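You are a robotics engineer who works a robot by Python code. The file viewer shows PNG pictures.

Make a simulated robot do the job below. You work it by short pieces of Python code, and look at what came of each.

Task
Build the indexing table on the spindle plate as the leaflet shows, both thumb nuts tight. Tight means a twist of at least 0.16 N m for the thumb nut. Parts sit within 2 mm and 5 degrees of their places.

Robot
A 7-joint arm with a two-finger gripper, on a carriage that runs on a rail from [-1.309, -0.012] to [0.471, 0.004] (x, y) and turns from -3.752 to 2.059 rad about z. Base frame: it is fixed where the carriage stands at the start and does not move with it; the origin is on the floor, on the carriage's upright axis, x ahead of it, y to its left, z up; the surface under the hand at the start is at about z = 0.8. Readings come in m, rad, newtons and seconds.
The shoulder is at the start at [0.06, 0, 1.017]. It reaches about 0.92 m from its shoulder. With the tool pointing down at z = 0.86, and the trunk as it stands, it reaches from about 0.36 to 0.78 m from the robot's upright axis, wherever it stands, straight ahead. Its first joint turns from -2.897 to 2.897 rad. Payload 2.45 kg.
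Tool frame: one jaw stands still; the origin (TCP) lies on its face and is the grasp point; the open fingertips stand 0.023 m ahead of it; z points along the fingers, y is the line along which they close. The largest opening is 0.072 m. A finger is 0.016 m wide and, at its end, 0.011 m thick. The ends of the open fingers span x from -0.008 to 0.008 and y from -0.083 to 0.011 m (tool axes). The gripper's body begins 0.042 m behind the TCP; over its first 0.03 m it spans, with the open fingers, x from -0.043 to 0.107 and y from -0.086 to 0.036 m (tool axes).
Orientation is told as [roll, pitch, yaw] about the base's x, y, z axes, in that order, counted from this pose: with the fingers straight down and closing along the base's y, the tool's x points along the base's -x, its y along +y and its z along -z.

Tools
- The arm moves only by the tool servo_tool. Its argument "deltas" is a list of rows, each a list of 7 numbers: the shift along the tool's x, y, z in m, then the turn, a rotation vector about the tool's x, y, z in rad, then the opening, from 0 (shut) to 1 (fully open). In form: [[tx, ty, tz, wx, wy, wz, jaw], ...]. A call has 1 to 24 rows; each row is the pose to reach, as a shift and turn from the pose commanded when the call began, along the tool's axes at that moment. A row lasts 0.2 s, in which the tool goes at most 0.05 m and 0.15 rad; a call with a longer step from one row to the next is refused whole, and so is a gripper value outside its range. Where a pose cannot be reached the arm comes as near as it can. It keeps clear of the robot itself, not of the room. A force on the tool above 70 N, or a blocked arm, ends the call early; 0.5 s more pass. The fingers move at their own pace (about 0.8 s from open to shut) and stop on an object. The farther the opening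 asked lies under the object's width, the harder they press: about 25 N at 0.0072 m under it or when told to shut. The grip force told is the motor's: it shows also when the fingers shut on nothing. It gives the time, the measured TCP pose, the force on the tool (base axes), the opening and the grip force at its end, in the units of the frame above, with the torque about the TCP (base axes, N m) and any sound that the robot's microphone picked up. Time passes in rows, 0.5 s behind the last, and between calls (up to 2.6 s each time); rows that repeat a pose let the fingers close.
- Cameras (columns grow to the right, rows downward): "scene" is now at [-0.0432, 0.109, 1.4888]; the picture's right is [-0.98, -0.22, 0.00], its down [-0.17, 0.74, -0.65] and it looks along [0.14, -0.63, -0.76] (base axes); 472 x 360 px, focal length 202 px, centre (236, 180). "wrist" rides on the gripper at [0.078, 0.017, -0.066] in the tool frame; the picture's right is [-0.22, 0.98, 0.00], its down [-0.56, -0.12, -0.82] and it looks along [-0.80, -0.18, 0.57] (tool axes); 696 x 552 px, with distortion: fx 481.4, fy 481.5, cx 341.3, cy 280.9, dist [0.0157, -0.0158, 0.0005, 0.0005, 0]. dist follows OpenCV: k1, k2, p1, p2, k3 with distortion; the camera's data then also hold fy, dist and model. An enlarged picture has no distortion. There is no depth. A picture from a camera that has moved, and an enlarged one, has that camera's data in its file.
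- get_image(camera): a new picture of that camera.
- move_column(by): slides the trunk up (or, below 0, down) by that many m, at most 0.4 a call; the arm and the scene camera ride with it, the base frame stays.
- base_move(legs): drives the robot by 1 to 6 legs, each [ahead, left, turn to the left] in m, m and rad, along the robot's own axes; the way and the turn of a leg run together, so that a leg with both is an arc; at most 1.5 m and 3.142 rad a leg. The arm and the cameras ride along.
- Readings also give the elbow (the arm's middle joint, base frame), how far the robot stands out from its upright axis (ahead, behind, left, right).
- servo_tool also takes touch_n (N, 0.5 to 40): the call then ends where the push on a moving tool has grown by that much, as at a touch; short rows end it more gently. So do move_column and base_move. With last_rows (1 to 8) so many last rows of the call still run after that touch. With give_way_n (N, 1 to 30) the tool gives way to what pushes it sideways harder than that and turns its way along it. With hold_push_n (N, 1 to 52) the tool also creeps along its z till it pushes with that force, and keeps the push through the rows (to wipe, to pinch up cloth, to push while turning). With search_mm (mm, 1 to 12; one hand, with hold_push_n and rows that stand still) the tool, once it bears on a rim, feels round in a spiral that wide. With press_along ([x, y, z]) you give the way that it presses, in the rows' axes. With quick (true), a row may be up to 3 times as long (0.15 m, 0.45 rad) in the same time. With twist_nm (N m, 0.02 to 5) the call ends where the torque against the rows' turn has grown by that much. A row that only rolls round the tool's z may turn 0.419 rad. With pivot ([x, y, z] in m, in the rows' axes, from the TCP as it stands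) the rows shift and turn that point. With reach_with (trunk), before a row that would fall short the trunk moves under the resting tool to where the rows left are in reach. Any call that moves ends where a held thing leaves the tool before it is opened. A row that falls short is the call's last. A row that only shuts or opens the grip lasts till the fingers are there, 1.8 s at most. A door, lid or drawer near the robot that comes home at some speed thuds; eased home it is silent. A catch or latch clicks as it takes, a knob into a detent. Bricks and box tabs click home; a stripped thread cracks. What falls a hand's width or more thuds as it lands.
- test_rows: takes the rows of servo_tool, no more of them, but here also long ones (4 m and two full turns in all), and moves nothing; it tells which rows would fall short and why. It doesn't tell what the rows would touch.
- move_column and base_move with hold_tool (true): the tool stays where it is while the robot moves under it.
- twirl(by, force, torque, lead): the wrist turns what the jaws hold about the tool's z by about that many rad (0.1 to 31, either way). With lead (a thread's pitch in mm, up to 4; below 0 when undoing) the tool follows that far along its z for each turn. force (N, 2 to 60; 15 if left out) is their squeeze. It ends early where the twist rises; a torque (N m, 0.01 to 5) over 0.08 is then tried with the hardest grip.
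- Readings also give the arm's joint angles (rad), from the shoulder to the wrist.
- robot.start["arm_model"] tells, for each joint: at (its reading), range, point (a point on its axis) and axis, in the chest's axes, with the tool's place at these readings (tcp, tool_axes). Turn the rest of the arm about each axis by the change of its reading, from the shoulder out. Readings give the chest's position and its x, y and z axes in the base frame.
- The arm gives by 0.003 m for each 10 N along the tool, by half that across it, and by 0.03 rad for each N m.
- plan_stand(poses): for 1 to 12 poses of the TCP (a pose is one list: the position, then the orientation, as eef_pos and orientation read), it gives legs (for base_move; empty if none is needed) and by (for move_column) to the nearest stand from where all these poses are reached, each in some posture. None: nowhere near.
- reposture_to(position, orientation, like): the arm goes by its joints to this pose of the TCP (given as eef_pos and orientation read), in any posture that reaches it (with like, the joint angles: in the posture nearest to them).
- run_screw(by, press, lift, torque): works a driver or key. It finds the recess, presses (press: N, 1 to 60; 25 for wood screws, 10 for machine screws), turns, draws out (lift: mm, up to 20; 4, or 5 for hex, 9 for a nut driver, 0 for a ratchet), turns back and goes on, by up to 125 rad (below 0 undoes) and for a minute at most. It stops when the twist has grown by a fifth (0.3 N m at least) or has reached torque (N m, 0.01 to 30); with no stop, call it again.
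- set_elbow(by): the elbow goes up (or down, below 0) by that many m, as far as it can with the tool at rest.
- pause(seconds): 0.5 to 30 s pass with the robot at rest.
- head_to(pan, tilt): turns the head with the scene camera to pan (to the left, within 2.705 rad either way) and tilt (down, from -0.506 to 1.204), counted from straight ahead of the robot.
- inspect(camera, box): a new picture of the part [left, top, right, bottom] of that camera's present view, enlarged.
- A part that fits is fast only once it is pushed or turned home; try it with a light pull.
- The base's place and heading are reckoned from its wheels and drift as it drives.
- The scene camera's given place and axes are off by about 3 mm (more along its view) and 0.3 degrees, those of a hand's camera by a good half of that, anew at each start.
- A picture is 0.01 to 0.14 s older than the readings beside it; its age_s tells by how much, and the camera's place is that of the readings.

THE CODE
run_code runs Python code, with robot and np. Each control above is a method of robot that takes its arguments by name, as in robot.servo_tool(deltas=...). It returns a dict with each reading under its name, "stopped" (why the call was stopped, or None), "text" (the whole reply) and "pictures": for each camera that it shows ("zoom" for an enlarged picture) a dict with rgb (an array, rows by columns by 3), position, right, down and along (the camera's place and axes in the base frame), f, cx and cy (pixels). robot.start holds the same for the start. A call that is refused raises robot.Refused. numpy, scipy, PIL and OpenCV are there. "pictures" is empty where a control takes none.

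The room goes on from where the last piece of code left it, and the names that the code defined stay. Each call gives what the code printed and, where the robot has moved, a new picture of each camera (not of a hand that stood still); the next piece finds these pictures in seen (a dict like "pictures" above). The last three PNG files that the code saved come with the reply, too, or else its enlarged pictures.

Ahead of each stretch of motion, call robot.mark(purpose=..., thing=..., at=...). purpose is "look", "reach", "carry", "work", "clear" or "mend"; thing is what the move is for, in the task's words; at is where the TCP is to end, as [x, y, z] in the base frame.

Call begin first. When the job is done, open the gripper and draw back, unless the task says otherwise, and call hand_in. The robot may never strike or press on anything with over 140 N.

Request:
begin()

```text
The code runs in /workdir/runs/start0.
time: 0.0
eef_pos: [-0.1374, -0.3771, 1.1484]
orientation: [0.001, -0.001, 0.001]
contact_force: [0.0, -0.8, -0.3]
moment: [0.04, -0.01, 0.02]
gripper_width: 0.0721
grip_force: 0.0
joint angles: [-0.073, -0.525, -1.672, 1.756, -1.021, 1.627, -1.977]
elbow: [-0.1438, -0.054, 1.3656]
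trunk travel left (down, up): [-0.5, 0.09]
robot x, y, heading: [0.0009, 0.0028, -0.002]
stands out: [0.682, 1.521, 0.219, 0.464]
chest position: [0.0001, 0.0007, 1.0178]
chest axes: [[1.0, 0.0, 0.0], [0.0, 1.0, 0.0], [0.0, 0.0, 1.0]]
head pan, tilt: [-1.351, 0.864]
at 0 s; pictures: scene, wrist
```

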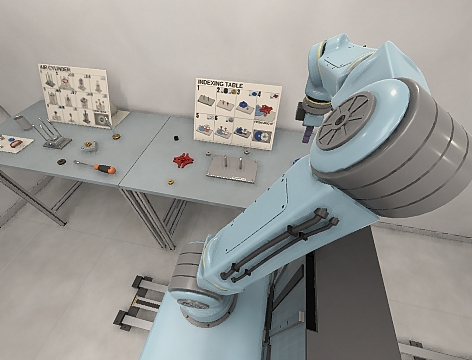

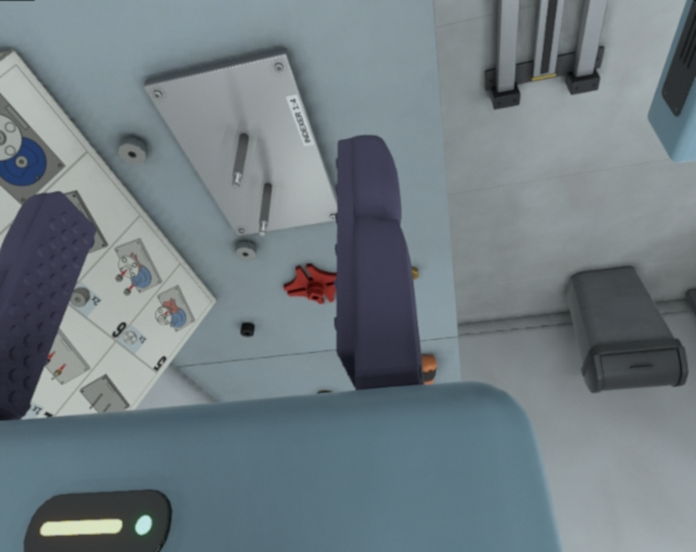

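```python
from PIL import Image
import json
print(robot.start.keys())
print(robot.start['arm_model'])
def sv(p,name):
    Image.fromarray(np.asarray(p['rgb']).astype('uint8')).save(name)
r=robot.inspect(camera='scene',box=[190,72,290,156]); print(r['text']); sv(r['pictures']['zoom'],'a.png')
print({k:v for k,v in r['pictures']['zoom'].items() if k!='rgb'}, r['pictures']['zoom']['rgb'].shape)
r=robot.inspect(camera='scene',box=[150,120,280,210]); sv(r['pictures']['zoom'],'b.png')
```

```text
dict_keys(['stopped', 'text', 'time', 'eef_pos', 'orientation', 'contact_force', 'moment', 'gripper_width', 'grip_force', 'joint angles', 'elbow', 'trunk travel left (down, up)', 'robot x, y, heading', 'stands out', 'chest position', 'chest axes', 'head pan, tilt', 'pictures', 'arm_model'])
{'at': [-0.07313, -0.52552, -1.67185, 1.75545, -1.02172, 1.62595, -1.97746], 'range': [[-2.86234, 2.86234], [-1.46608, 2.05949], [-2.56563, 2.56563], [0.03491, 2.56563], [-2.86234, 2.86234], [-2.86234, 2.86234], [-3.00197, 3.00197]], 'point': [[0.06, 0.0, -0.1684], [0.06, 0.0, 0.0], [-0.0009, -0.0045, 0.1053], [-0.1436, -0.0531, 0.3492], [-0.1545, -0.1626, 0.3597], [-0.1373, -0.3775, 0.3138], [-0.1373, -0.3775, 0.2438]], 'axis': [[0.0, 0.0, -1.0], [-0.0731, 0.9973, 0.0], [-0.5003, -0.0367, 0.8651], [0.8658, -0.0377, 0.499], [0.0778, -0.9749, -0.2086], [0.7953, -0.3426, -0.5001], [0.0, -0.0002, -1.0]], 'slides': [False, False, False, False, False, False, False], 'tcp': [-0.1373, -0.3775, 0.1322], 'tool_axes': [[-1.0, -0.0001, 0.0], [-0.0001, 1.0, -0.0002], [0.0, -0.0002, -1.0]]}
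4.29 times; it has an f, cx and cy of its own
{'position': array([-0.0432,  0.109 ,  1.4888]), 'right': array([-0.9759, -0.2182,  0.    ]), 'down': array([-0.166 ,  0.7425, -0.649 ]), 'along': array([ 0.1416, -0.6333, -0.7608]), 'f': 865.8, 'cx': 218.9, 'cy': 462.9, 'age_s': 0.1} (360, 472, 3)
at 0 s; pictures: a.png, b.png
```

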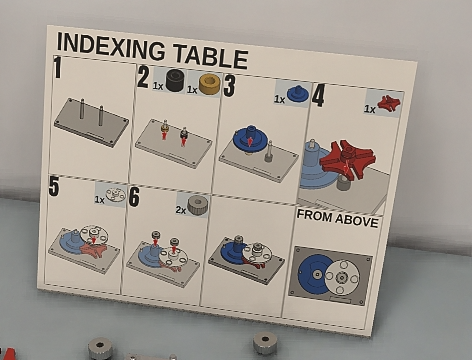

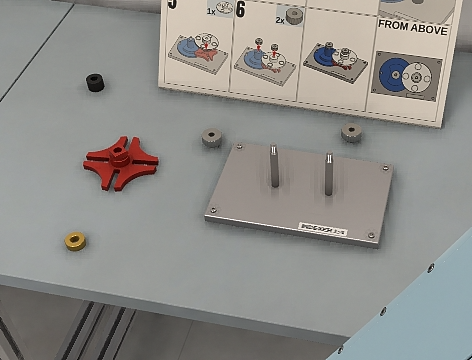

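```python
def zoom(cam,box,name=None,scale=2):
    r=robot.inspect(camera=cam,box=box); p=r['pictures']['zoom']
    if name:
        im=Image.fromarray(np.asarray(p['rgb']).astype('uint8'))
        im=im.resize((im.width*scale,im.height*scale),Image.LANCZOS); im.save(name)
    return p
zoom('scene',[196,82,242,117],'a.png')
zoom('scene',[238,84,284,122],'b.png')
zoom('scene',[192,110,238,145],'c.png');
```

```text
at 0 s; pictures: a.png, b.png, c.png
```

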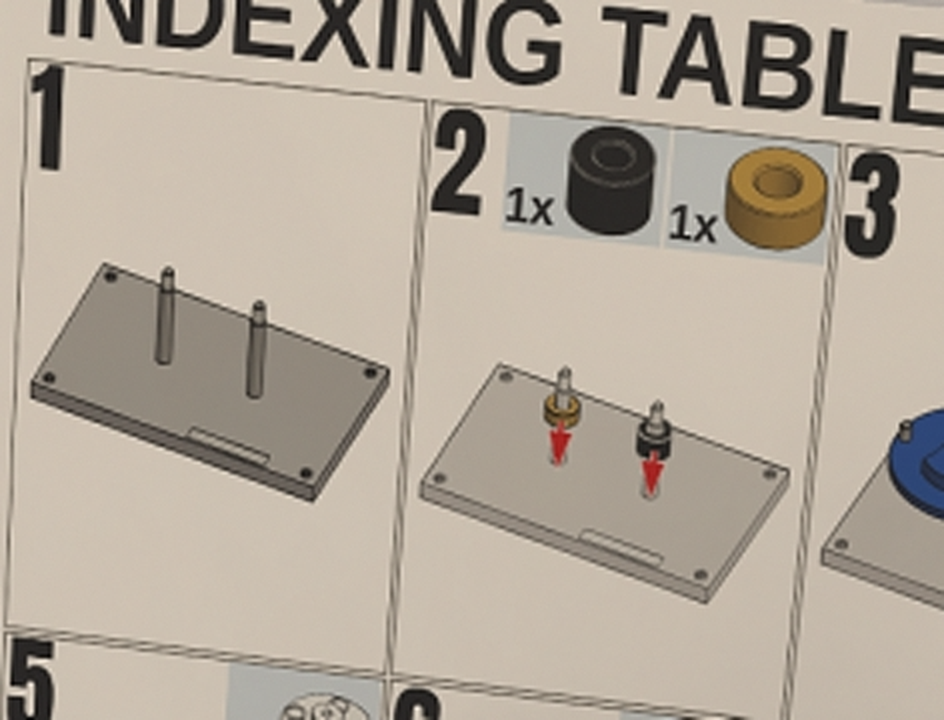

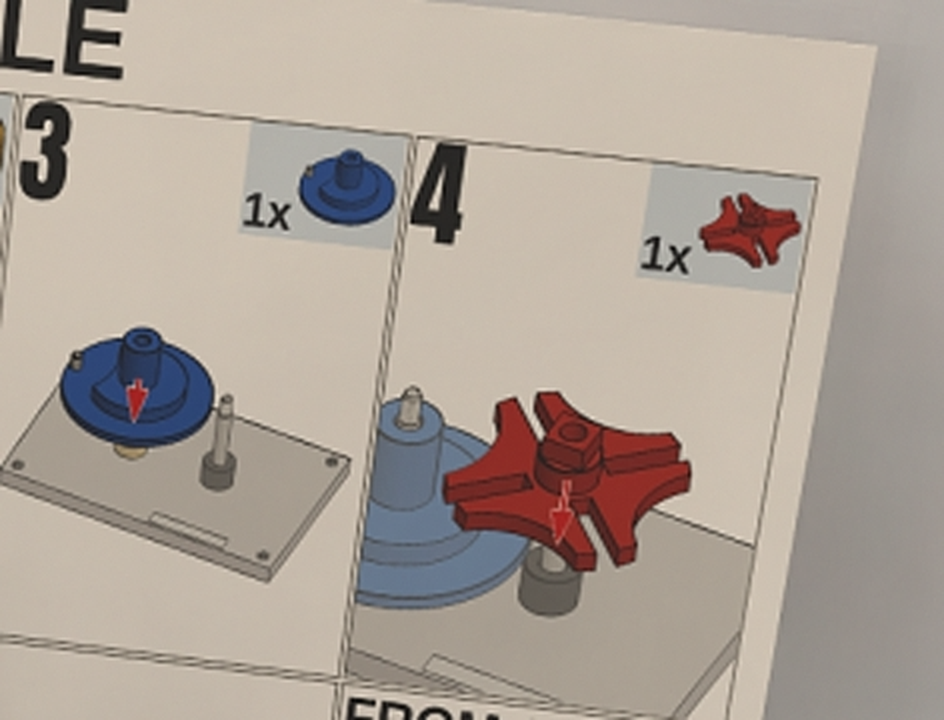

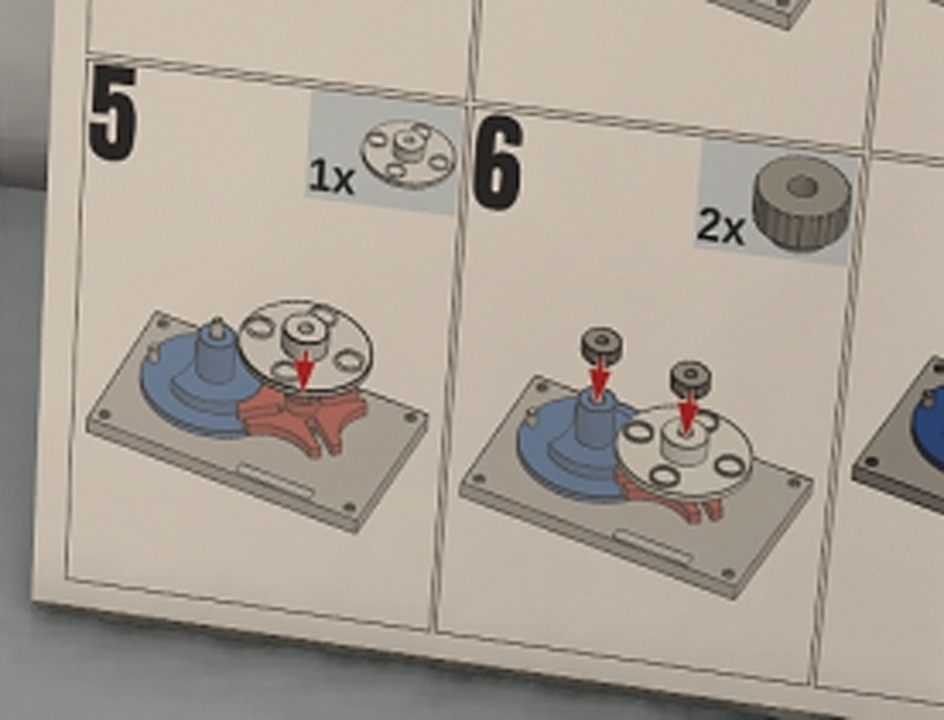

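```python
zoom('scene',[232,116,280,152],'a.png')
zoom('wrist',[0,40,232,224],'b.png',1)
zoom('wrist',[0,210,260,430],'c.png',1);
```

```text
at 0 s; pictures: a.png, b.png, c.png
```

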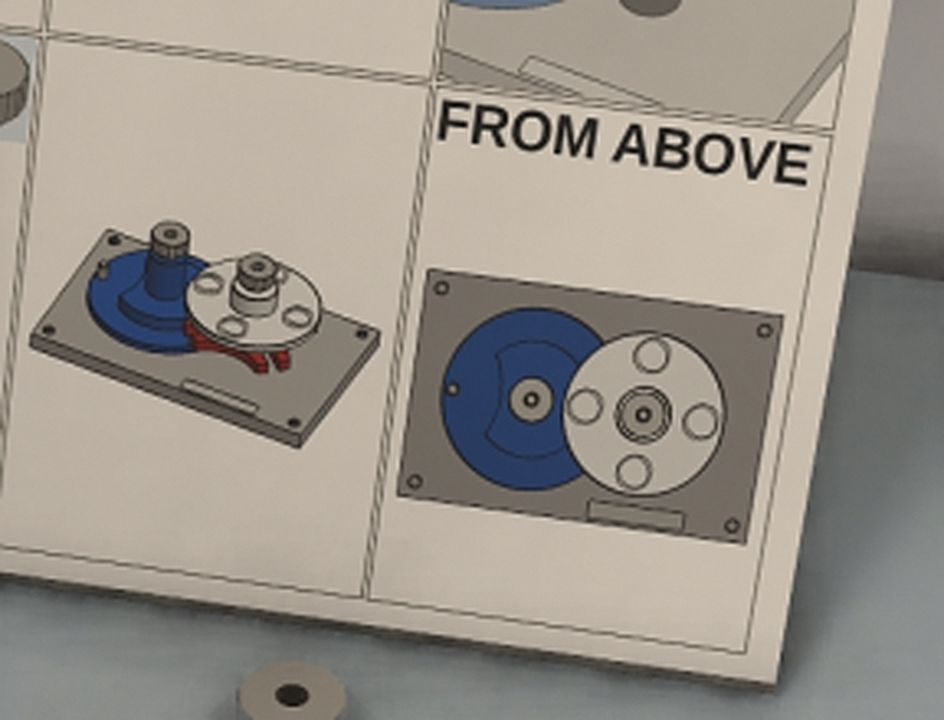

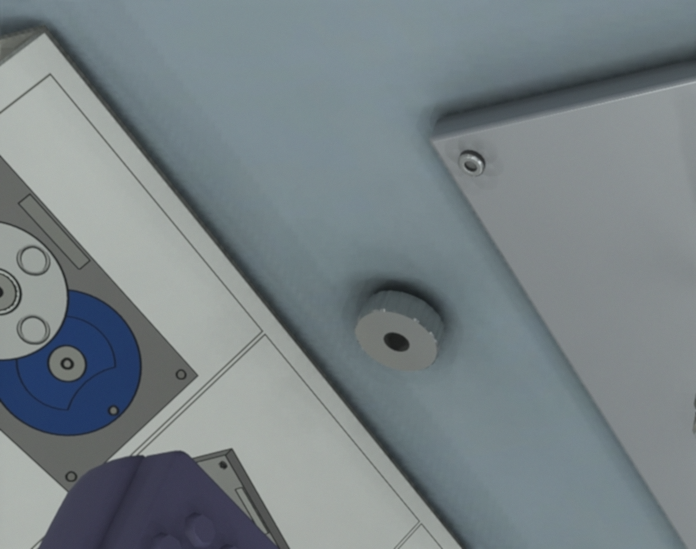

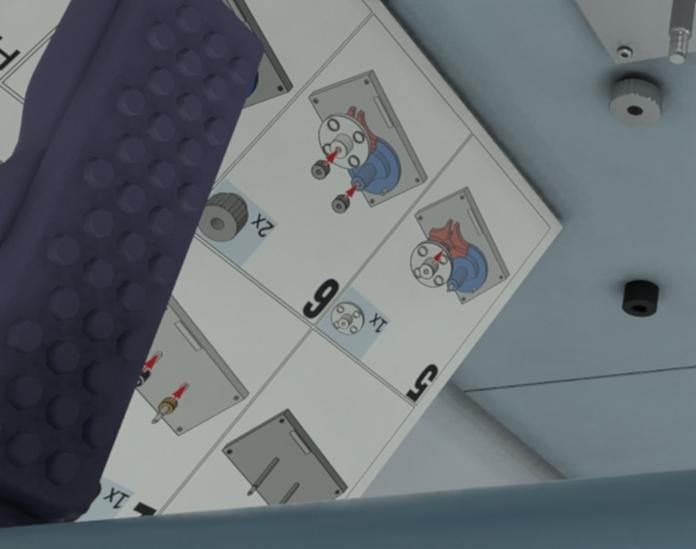

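```python
zoom('scene',[240,90,400,212],'a.png')
zoom('scene',[0,90,160,212],'b.png')
zoom('wrist',[140,30,420,252],'c.png',1);
```

```text
at 0 s; pictures: a.png, b.png, c.png
```

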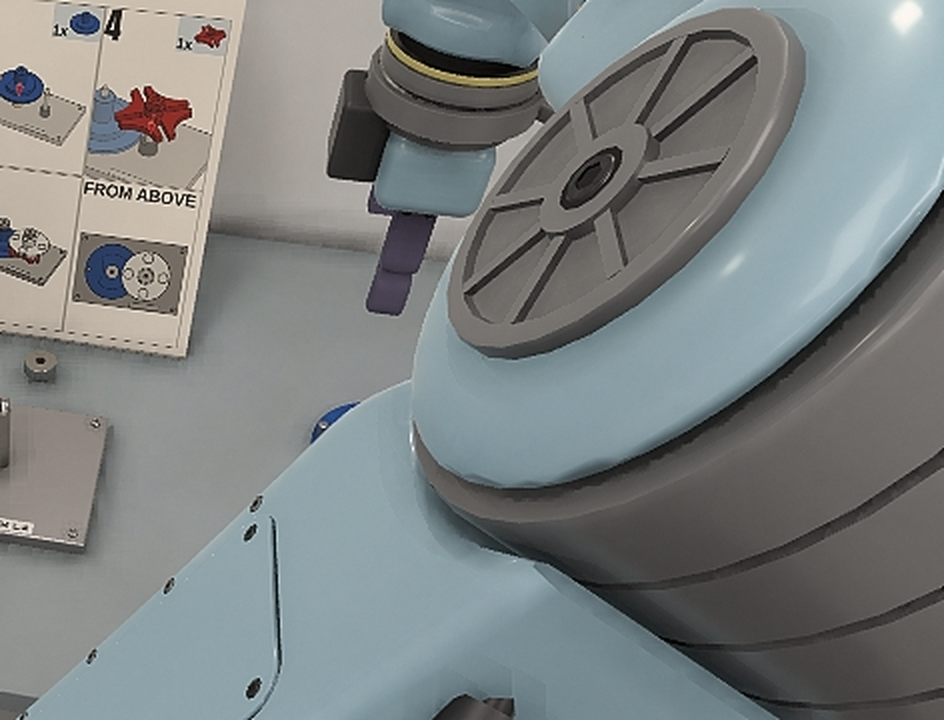

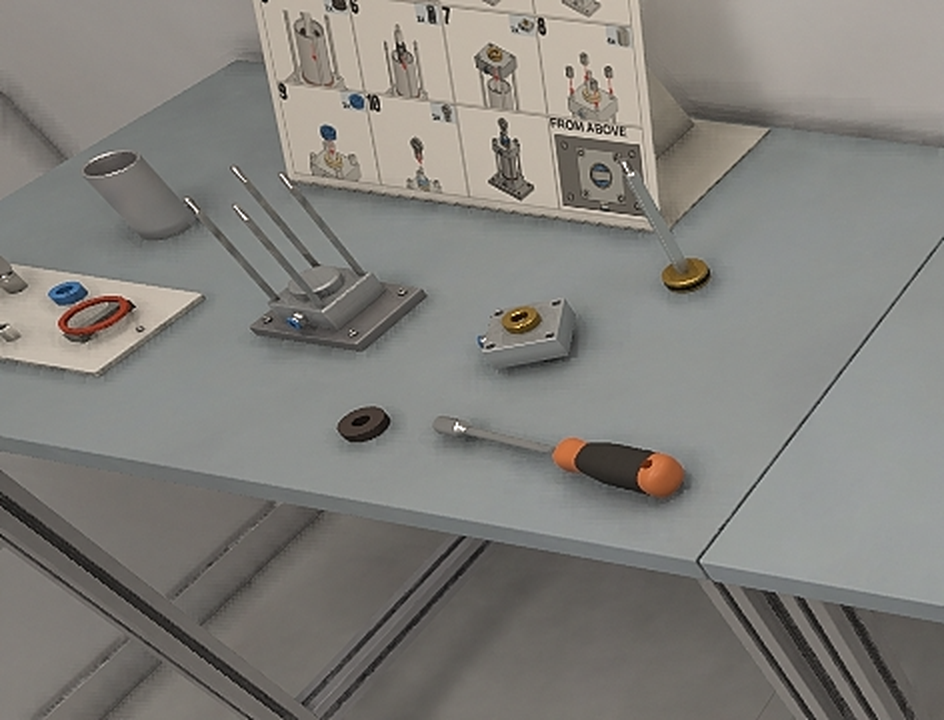

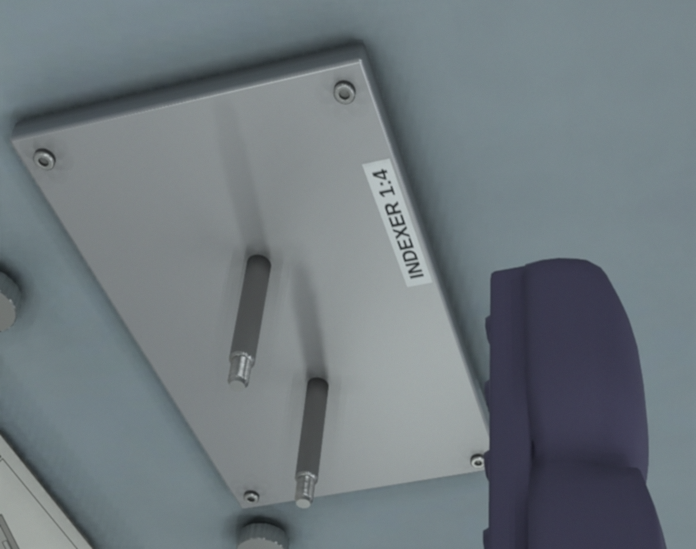

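```python
import cv2
from PIL import ImageDraw
from scipy.spatial.transform import Rotation as Rot
from scipy.optimize import least_squares
np.set_printoptions(precision=4,suppress=True,linewidth=150)
def ray(p,u,v):
    if 'dist' in p and p['dist'] is not None:
        K=np.array([[p['f'],0,p['cx']],[0,p.get('fy',p['f']),p['cy']],[0,0,1]])
        x,y=cv2.undistortPoints(np.array([[[u,v]]],float),K,np.array(p['dist'],float))[0,0]
    else: x=(u-p['cx'])/p['f']; y=(v-p['cy'])/p.get('fy',p['f'])
    d=np.array(p['right'])*x+np.array(p['down'])*y+np.array(p['along'])
    return np.array(p['position'],float),d/np.linalg.norm(d)
def onz(p,u,v,z):
    o,d=ray(p,u,v); return o+d*(z-o[2])/d[2]
def proj(p,P):
    P=np.asarray(P,float)-np.array(p['position'])
    z=P@np.array(p['along']); x=P@np.array(p['right'])/z; y=P@np.array(p['down'])/z
    if 'dist' in p and p['dist'] is not None:
        k1,k2,p1,p2,k3=p['dist']; r2=x*x+y*y; g=1+k1*r2+k2*r2*r2+k3*r2**3
        x,y=x*g+2*p1*x*y+p2*(r2+2*x*x), y*g+p1*(r2+2*y*y)+2*p2*x*y
    return np.stack([p['cx']+p['f']*x,p['cy']+p.get('fy',p['f'])*y],-1)
def tri(*obs):
    A=np.zeros((3,3));b=np.zeros(3);rs=[]
    for p,u,v in obs:
        o,d=ray(p,u,v);M=np.eye(3)-np.outer(d,d);A+=M;b+=M@o;rs.append((o,M))
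    X=np.linalg.solve(A,b); return X,[round(float(np.linalg.norm(M@(X-o)))*1000,2) for o,M in rs]
def show(p,name,scale=1,grid=True,lines=(),pts=(),gain=1):
    a=np.clip(np.asarray(p['rgb']).astype(float)*gain,0,255).astype('uint8')
    im=Image.fromarray(a)
    if scale!=1: im=im.resize((int(im.width*scale),int(im.height*scale)),Image.BICUBIC)
    d=ImageDraw.Draw(im)
    for L in lines:
        uv=proj(p,L)*scale; d.line([tuple(x) for x in uv],fill=(0,255,0),width=1)
    for P in pts:
        u,v=proj(p,P)*scale; d.line([(u-4,v),(u+4,v)],fill=(255,0,255)); d.line([(u,v-4),(u,v+4)],fill=(255,0,255))
    im.save(name)
def zat(cam,P,half,p0=None):
    p0=p0 or cur[cam]
    u,v=proj(p0,P); H,W=p0['rgb'].shape[:2]
    hw=half; hh=half*H/W
    u=min(max(u,hw),W-hw); v=min(max(v,hh),H-hh)
    return robot.inspect(camera=cam,box=[float(u-hw),float(v-hh),float(u+hw),float(v+hh)])['pictures']['zoom']
cur=dict(robot.start['pictures'])
print({k:v for k,v in cur['wrist'].items() if k!='rgb'})
s1=zoom('scene',[194,140,272,200]); show(s1,'a.png',2)
w1=zoom('wrist',[190,120,370,262]); show(w1,'b.png',1)
s2=zoom('scene',[145,130,223,190]); show(s2,'c.png',2)
w2=zoom('wrist',[225,225,430,388]);
```

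```text
{'position': array([-0.2154, -0.3607,  1.2138]), 'right': array([ 0.2185,  0.9758, -0.0008]), 'down': array([ 0.5595, -0.1245,  0.8194]), 'along': array([ 0.7996, -0.1794, -0.5732]), 'f': 481.4, 'cx': 341.3, 'cy': 280.9, 'fy': 481.5, 'dist': array([ 0.0157, -0.0158,  0.0005,  0.0005,  0.    ]), 'model': 'radial', 'age_s': 0.118}
at 0 s; pictures: a.png, b.png, c.png
```

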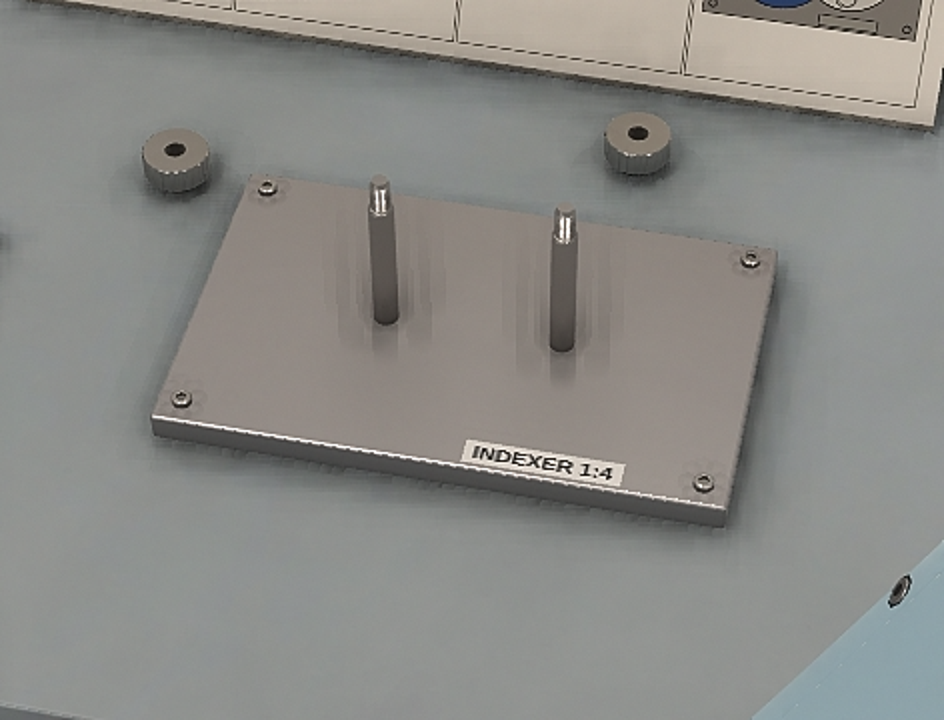

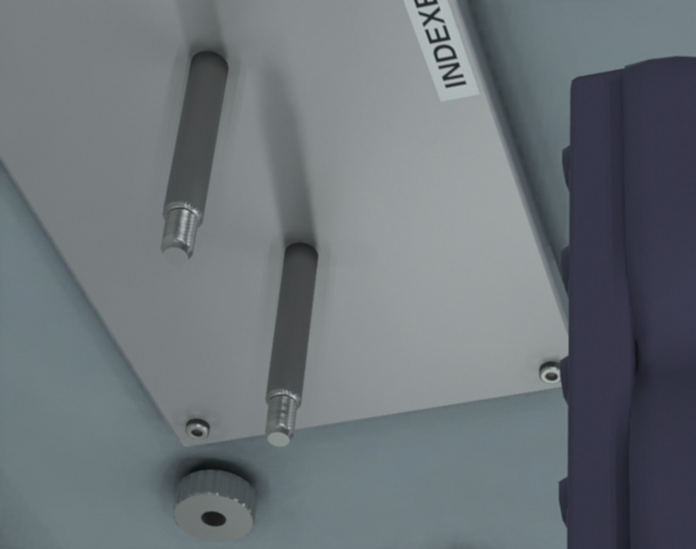

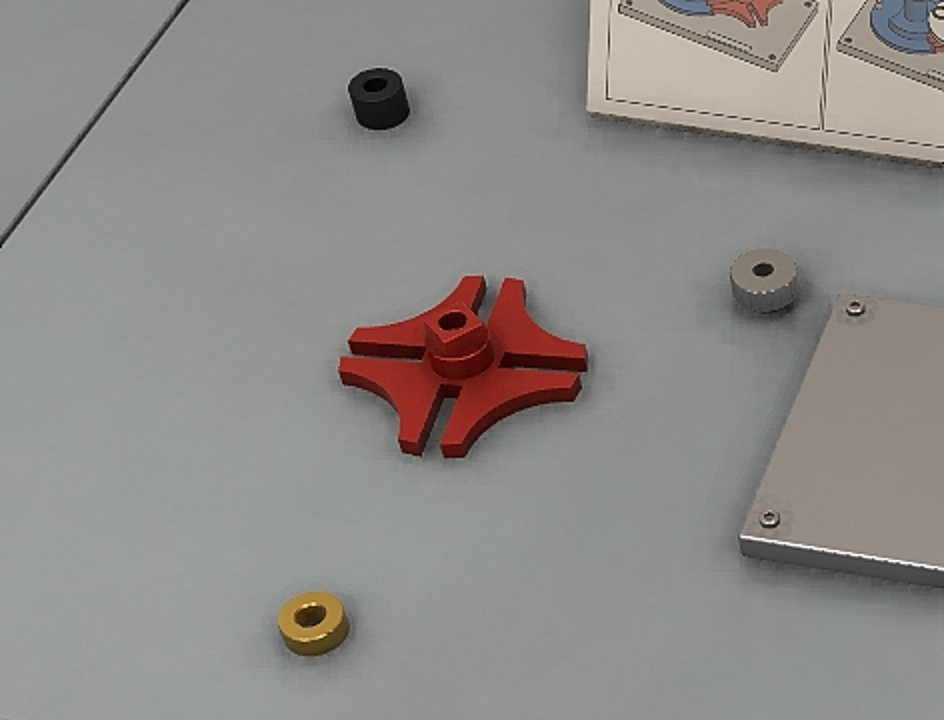

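```python
w3=zoom('wrist',[140,30,420,252]); w4=zoom('wrist',[0,40,232,224])
F={
'tipA':[(s1,379/2,181/2),(w1,279,439)],
'tipB':[(s1,566/2,209/2),(w1,175,255)],
'baseA':[(s1,386/2,315/2),(w1,302,253)],
'baseB':[(s1,562/2,343/2),(w1,209,64)],
'shA':[(s1,381/2,210/2),(w1,284,400)],
'shB':[(s1,565/2,238/2),(w1,183,212)],
'nut1':[(s1,175/2,149/2),(w1,213,518)],
'nut2':[(s1,637/2,133/2),(w4,396,342)],
'scr_bl':[(s1,267/2,186/2),(w1,197,430)],
'scr_fl':[(s1,181/2,397/2),(w1,550,374)],
'scr_br':[(s1,751/2,258/2),(w3,44,160)],
'scr_fr':[(s1,704/2,481/2),(w3,344,93)],
'c_fr':[(s1,726/2,509/2),(w3,362,58)],
'c_br':[(s1,777/2,250/2),(w3,12,138)],
}
for k,v in F.items(): print(k,*tri(*v))
show(w2,'a.png',1.5)
w5=zoom('wrist',[360,215,476,307]); show(w5,'b.png')
w6=zoom('wrist',[255,237,371,329]); show(w6,'c.png',1.5)
```

```text
tipA [ 0.148  -0.5288  0.8793] [0.56, 0.56]
tipB [ 0.0777 -0.5298  0.8788] [0.54, 0.54]
baseA [ 0.148  -0.529   0.8077] [1.21, 1.21]
baseB [ 0.0778 -0.53    0.8071] [1.05, 1.05]
shA [ 0.1478 -0.5286  0.8651] [0.44, 0.44]
shB [ 0.0777 -0.5298  0.8639] [0.77, 0.77]
nut1 [ 0.257  -0.6004  0.8113] [0.69, 0.69]
nut2 [ 0.0718 -0.6542  0.8094] [0.66, 0.66]
scr_bl [ 0.2141 -0.589   0.8093] [0.77, 0.77]
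scr_fl [ 0.2126 -0.4686  0.8098] [0.83, 0.83]
scr_br [ 0.0134 -0.5911  0.8087] [0.93, 0.93]
scr_fr [ 0.0118 -0.4701  0.8101] [1.15, 1.15]
c_fr [ 0.0018 -0.4601  0.8082] [1.27, 1.27]
c_br [ 0.0039 -0.5995  0.8066] [1.35, 1.35]
at 0 s; pictures: a.png, b.png, c.png
```

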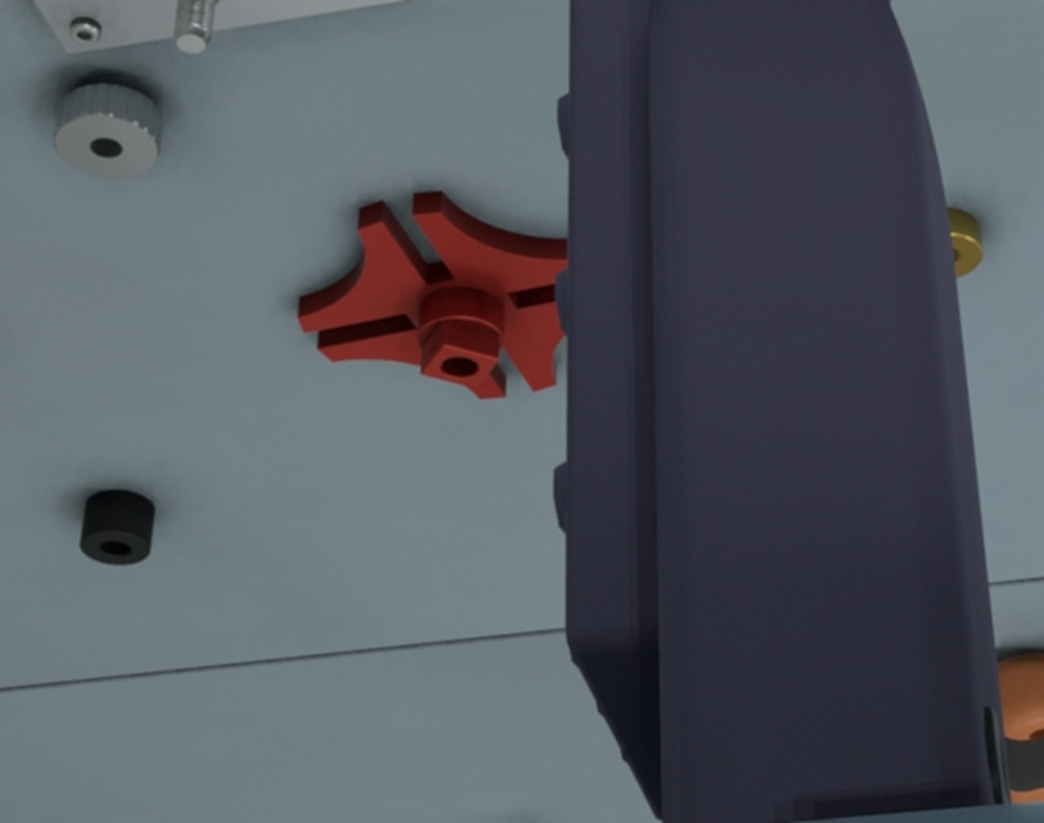

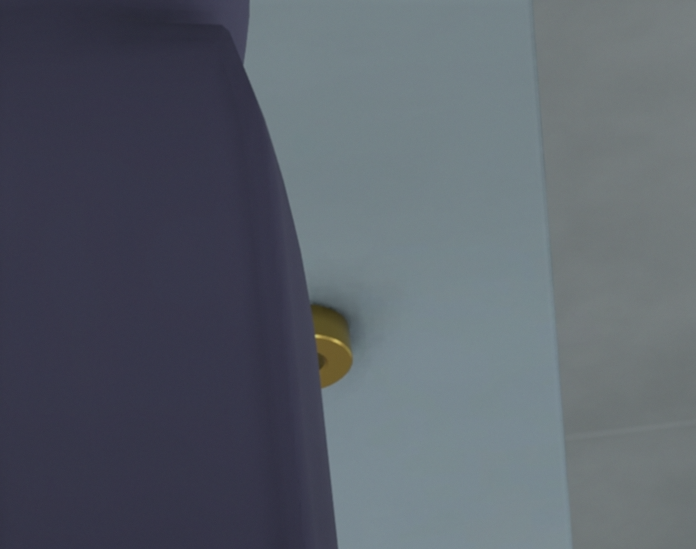

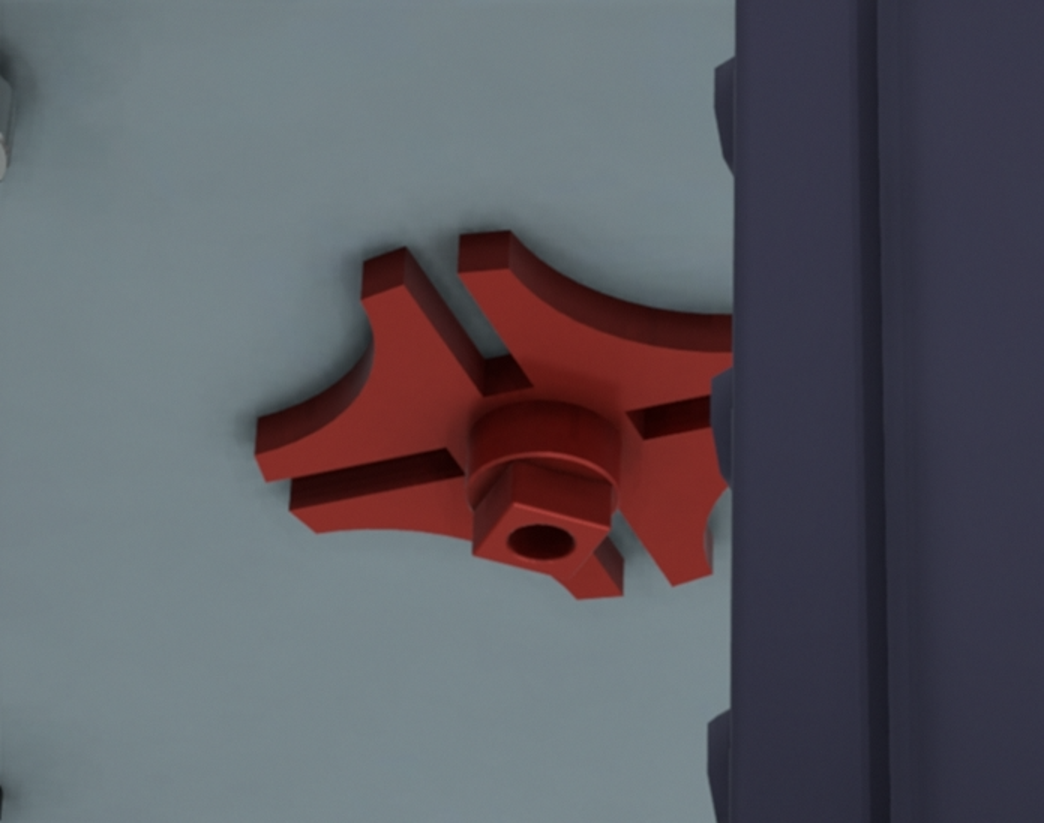

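```python
F2={
'black':[(s2,375/2,85/2),(w2,115/1.5,547/1.5)],
'red':[(s2,452/2,320/2),(w6,541/1.5,541/1.5)],
'gold':[(s2,311/2,615/2),(w5,306,360)],
'sq1':[(s2,426/2,317/2),(w6,572/1.5,575/1.5)],
'sq2':[(s2,444/2,341/2),(w6,611/1.5,529/1.5)],
'sq3':[(s2,482/2,324/2),(w6,515/1.5,503/1.5)],
'tip':[(s2,586/2,345/2),(w6,362/1.5,298/1.5)],
'tipb':[(s2,580/2,375/2),(w6,459/1.5,272/1.5)],
'tip2':[(s2,524/2,280/2),(w6,255/1.5,455/1.5)],
}
for k,v in F2.items(): print(k,*tri(*v))
for z in (0.806,0.808): print(onz(s2,311/2,615/2,z))
def dia(p,u1,v1,u2,v2,z): return np.linalg.norm(onz(p,u1,v1,z)-onz(p,u2,v2,z))
print('gold',dia(s2,277/2,617/2,346/2,615/2,0.807),'hole',dia(s2,294/2,616/2,326/2,614/2,0.807))
print('black',dia(s2,348/2,86/2,402/2,84/2,0.814))
print('nut',dia(s1,604/2,133/2,671/2,133/2,0.811),dia(s1,627/2,133/2,648/2,133/2,0.811))
print('spindle',dia(s1,551/2,270/2,577/2,270/2,0.847),dia(s1,555/2,222/2,576/2,222/2,0.872))
print('leaflet bottom',onz(s2,588/2,112/2,0.798),onz(s1,936/2,127/2,0.798))
print('leaflet top?', [ (z,onz(cur['scene'],197,78,z),onz(cur['scene'],282,86,z)) for z in (0.98,1.0,1.02)])
print('blue',onz(cur['scene'],298,162,0.805))
print('front edge',onz(cur['scene'],120,185,0.798),onz(cur['scene'],240,204,0.798))
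sg=zat('scene',[0.31,-0.41,0.80],39); show(sg,'a.png',2)
```

```text
black [ 0.4644 -0.68    0.8116] [0.24, 0.24]
red [ 0.3633 -0.5308  0.8238] [0.87, 0.87]
gold [ 0.3629 -0.3874  0.8065] [1.37, 1.37]
sq1 [ 0.3728 -0.5282  0.8254] [1.27, 1.27]
sq2 [ 0.3614 -0.5183  0.8244] [0.82, 0.82]
sq3 [ 0.3511 -0.5318  0.8237] [0.56, 0.56]
tip [ 0.3168 -0.5486  0.8038] [0.52, 0.52]
tipb [ 0.3128 -0.5311  0.8043] [0.48, 0.48]
tip2 [ 0.3555 -0.5794  0.8043] [0.63, 0.63]
[ 0.3644 -0.3892  0.806 ]
[ 0.3632 -0.3878  0.808 ]
gold 0.02517902981033827 hole 0.01160402120016596
black 0.023894097221440126
nut 0.028044813065840047 0.008790165289293194
spindle 0.00976864358426921 0.007723570560446041
leaflet bottom [ 0.3728 -0.699   0.798 ] [-0.05   -0.6996  0.798 ]
leaflet top? [(0.98, array([ 0.443, -1.026,  0.98 ]), array([-0.047 , -1.0316,  0.98  ])), (1.0, array([ 0.4239, -0.9814,  1.    ]), array([-0.0468, -0.9868,  1.    ])), (1.02, array([ 0.4048, -0.9368,  1.02  ]), array([-0.0467, -0.9419,  1.02  ]))]
blue [-0.1824 -0.6365  0.805 ]
front edge [ 0.5774 -0.3264  0.798 ] [ 0.0413 -0.3439  0.798 ]
at 0 s; pictures: a.png
```

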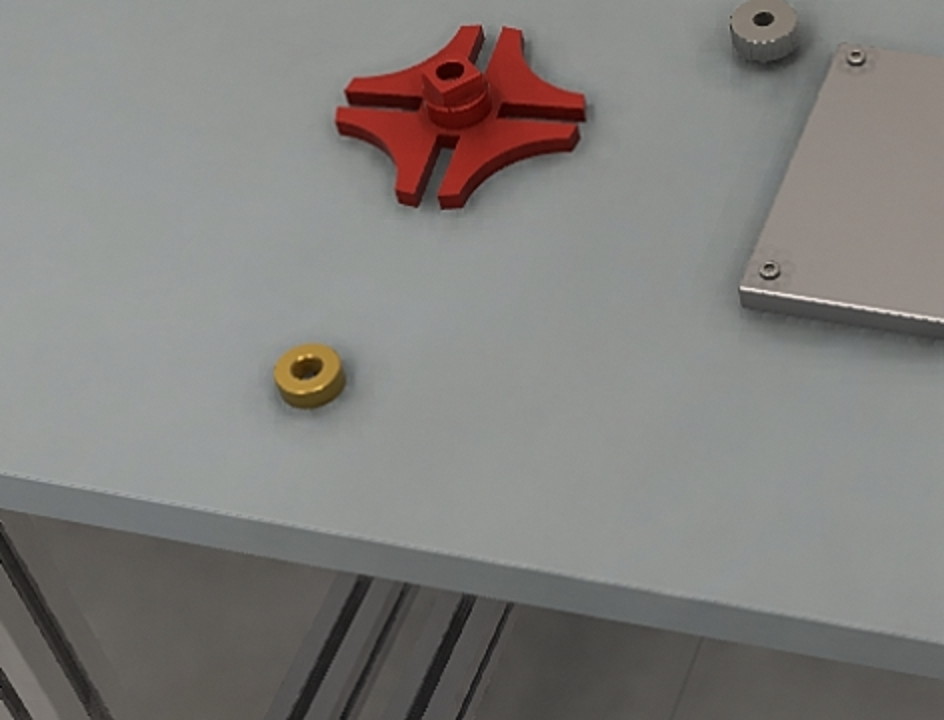

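```python
R0=np.diag([-1.,1,-1])
def Rof(rpy): return Rot.from_euler('xyz',rpy).as_matrix()@R0
def rpy_of(R): return Rot.from_matrix(R@R0.T).as_euler('xyz')
last=robot.start
cmdP=np.array(last['eef_pos']); cmdR=Rof([0,0,0])
def row(P,R,j,P0=None,Rr=None):
    P0=cmdP if P0 is None else P0; Rr=cmdR if Rr is None else Rr
    return [*(Rr.T@(np.array(P)-P0)),*Rot.from_matrix(Rr.T@R).as_rotvec(),float(j)]
for name,P,y in [('gold',[0.363,-0.375,0.824],0),('black',[0.464,-0.667,0.826],0),('A',[0.148,-0.517,0.93],0),('blue',[-0.22,-0.6,0.85],0)]:
    print(name,robot.test_rows(deltas=[row(P,Rof([0,0,y]),0.5)])['text'])
poses=[[0.363,-0.375,0.824,0,0,0],[0.464,-0.667,0.826,0,0,0],[0.148,-0.517,0.93,0,0,0],[0.078,-0.517,0.84,0,0,0]]
print(robot.plan_stand(poses=poses)['text'])
print(robot.plan_stand(poses=poses+[[-0.22,-0.6,0.85,0,0,0]])['text'])
```

```text
gold every row is in reach
black would fall short: row 1 (row 1: joint 2, 3 at its end (1 is at the shoulder); short by 0.063 m and 0.0 rad; no clear posture reaches the last pose from here; with reach_with the robot looks for a place from which the rows are in reach)
A every row is in reach
blue would fall short: row 1 (row 1: the arm would meet the robot's body; short by 0.238 m and 0.0 rad; another posture of the arm reaches the last pose; with reach_with the robot looks for a place from which the rows are in reach)
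legs: [[0.2319, 0.0022, 0.0]]
by: 0.0
legs: [[0.1409, 0.0013, 0.0], [0.0, 0.0, -1.047]]
by: 0.0
at 0 s; pictures: scene, wrist
```

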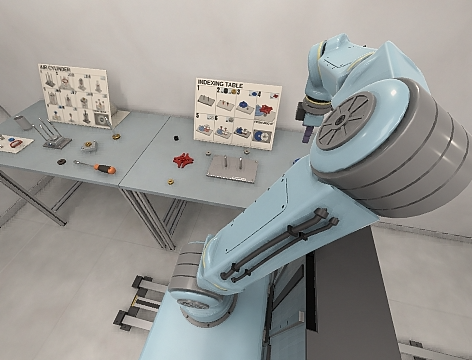

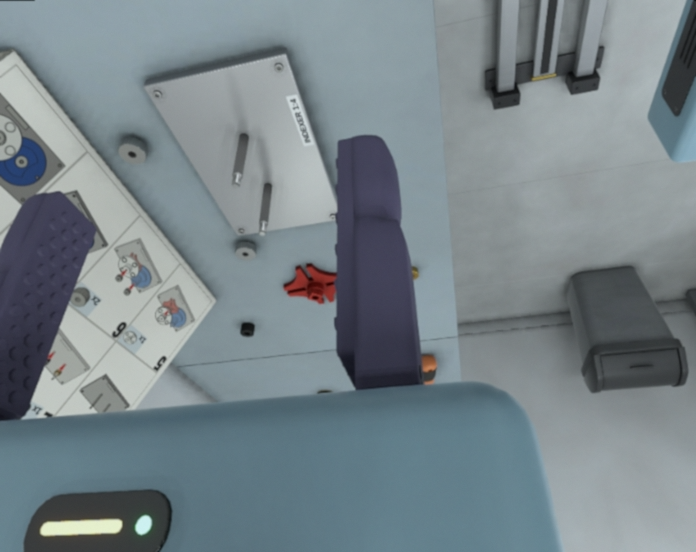

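```python
from scipy.spatial.transform import Slerp
cmdJ=1.0
LOG=[]
def rounded(wps,r):
    wps=[np.array(w,float) for w in wps]; out=[wps[0]]
    for i in range(1,len(wps)-1):
        a,b,c=wps[i-1],wps[i],wps[i+1]
        ri=r[i-1] if hasattr(r,'__len__') else r
        la=np.linalg.norm(b-a); lc=np.linalg.norm(c-b)
        da=min(ri,la*(0.999 if i==1 else 0.5)); dc=min(ri,lc*(0.999 if i==len(wps)-2 else 0.5))
        p=b+(a-b)/la*da; q=b+(c-b)/lc*dc
        for t in np.linspace(0,1,15): out.append((1-t)**2*p+2*t*(1-t)*b+t*t*q)
    out.append(wps[-1]); return np.array(out)
def sstep(x): x=np.clip(x,0,1); return x*x*(3-2*x)
def path(wps,R1=None,j1=None,rspan=(0,1),jspan=(0,1),vmax=0.046,acc=0.016,r=0.05,start=None,nmin=1):
    P0,Ra,j0=start or (cmdP,cmdR,cmdJ)
    R1=Ra if R1 is None else R1; j1=j0 if j1 is None else j1
    pts=rounded([P0]+list(wps),r); s=np.r_[0,np.cumsum(np.linalg.norm(np.diff(pts,axis=0),axis=1))]; L=s[-1]
    rv=Rot.from_matrix(Ra.T@R1).as_rotvec(); ang=np.linalg.norm(rv)
    n=nmin
    while True:
        v=np.array([min(vmax,acc*(i+0.7),acc*(n-i-0.4)) for i in range(n)])
        if v.sum()>=L:
            ss=np.cumsum(v)/v.sum(); tt=np.arange(1,n+1)/n
            x=np.clip((tt-rspan[0])/(rspan[1]-rspan[0]),0,1); fr=0.5*x+0.5*sstep(x)
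            if np.max(np.diff(np.r_[0,fr]))*ang<=0.147: break
        n+=1
    out=[]
    for k in range(n):
        P=np.array([np.interp(ss[k]*L,s,pts[:,i]) for i in range(3)])
        out.append((P,Ra@Rot.from_rotvec(rv*fr[k]).as_matrix(),j0+(j1-j0)*float(np.clip((tt[k]-jspan[0])/(jspan[1]-jspan[0]),0,1))))
    return out
def rep(r):
    global last,cur
    last=r; LOG.append(r)
    if r.get('pictures'): cur.update({k:v for k,v in r['pictures'].items() if k!='zoom'})
    print('stopped:',r['stopped'],'| t',r['time'],'pos',r['eef_pos'],'rpy',r['orientation'],'F',r['contact_force'],'M',r['moment'],'w',r['gripper_width'],'g',r['grip_force'])
    print('  q',r['joint angles'],'chest',r['chest position'],'| cmd',cmdP,rpy_of(cmdR))
    known=('time:','eef_pos','orientation','contact_force','moment','gripper_width','grip_force','joint angles','elbow','trunk travel','robot x','stands out','chest','head pan')
    for l in r['text'].splitlines():
        if not l.startswith(known): print('  >',l)
def resync(r):
    global cmdP,cmdR
    cmdP=np.array(r['eef_pos']); cmdR=Rof(r['orientation'])
def test(rows): 
    print(len(rows),'rows:',robot.test_rows(deltas=[row(*x) for x in rows[:24]])['text'])
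def go(rows,**kw):
    global cmdP,cmdR,cmdJ
    assert len(rows)<=24,len(rows)
    r=robot.servo_tool(deltas=[row(*x) for x in rows],**kw)
    cmdP,cmdR,cmdJ=np.array(rows[-1][0]),rows[-1][1],rows[-1][2]
    if r['stopped']: cmdP=np.array(r['eef_pos'])
    rep(r); return r
TAB=0.798
gold=np.array([0.3635,-0.388,0.807])
H=np.array([gold[0],gold[1]+0.015,0.868])
rows=path([[0.33,-0.375,0.96],H],j1=0.56,r=0.09)
test(rows)
robot.mark(purpose='reach',thing='gold spacer',at=[gold[0],gold[1]+0.013,0.823])
go(rows);
```

```text
16 rows: every row is in reach
stopped: None | t 3.6 pos [0.3642, -0.3733, 0.8673] rpy [0.001, 0.001, 0.001] F [-0.1, 0.6, 0.0] M [-0.03, -0.02, 0.0] w 0.0401 g 0.0
  q [-1.632, -0.901, -2.229, 1.936, -1.248, 0.979, -0.302] chest [0.0002, 0.0007, 1.0179] | cmd [ 0.3635 -0.373   0.868 ] [0. 0. 0.]
  > joints allow a turn about the tool's z of: [3.491, -2.618]
at 4 s; pictures: scene, wrist
```

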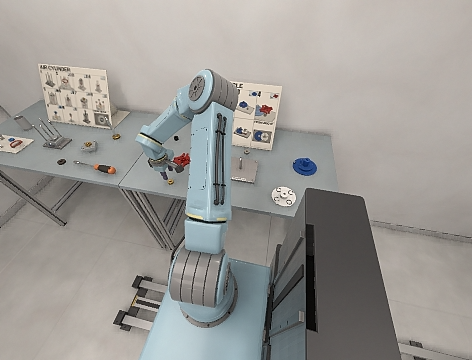

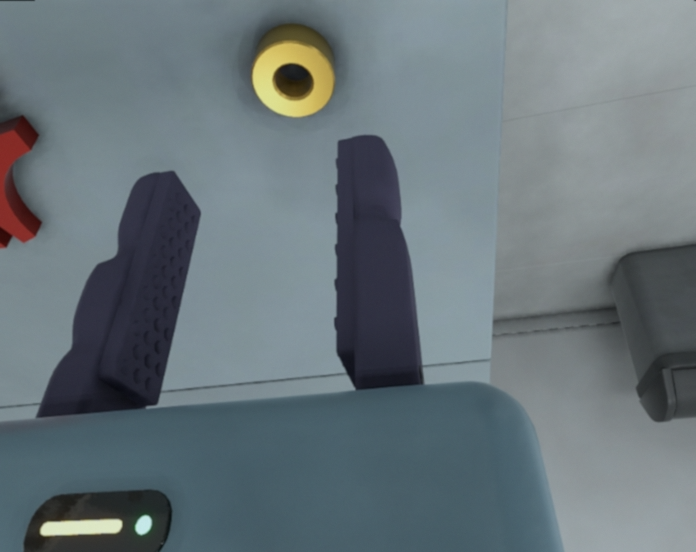

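```python
sb=zoom('scene',[258,150,336,210]); show(sb,'a.png',2)
wg=zoom('wrist',[220,10,394,148]); show(wg,'b.png',1.5)
sg2=zoom('scene',[130,140,208,200]); show(sg2,'c.png',2)
print({k:v for k,v in cur['wrist'].items() if k!='rgb'})
```

```text
{'position': array([-0.2154, -0.3607,  1.2138]), 'right': array([ 0.2185,  0.9758, -0.0008]), 'down': array([ 0.5595, -0.1245,  0.8194]), 'along': array([ 0.7996, -0.1794, -0.5732]), 'f': 481.4, 'cx': 341.3, 'cy': 280.9, 'fy': 481.5, 'dist': array([ 0.0157, -0.0158,  0.0005,  0.0005,  0.    ]), 'model': 'radial', 'age_s': 0.118}
at 4 s; pictures: a.png, b.png, c.png
```

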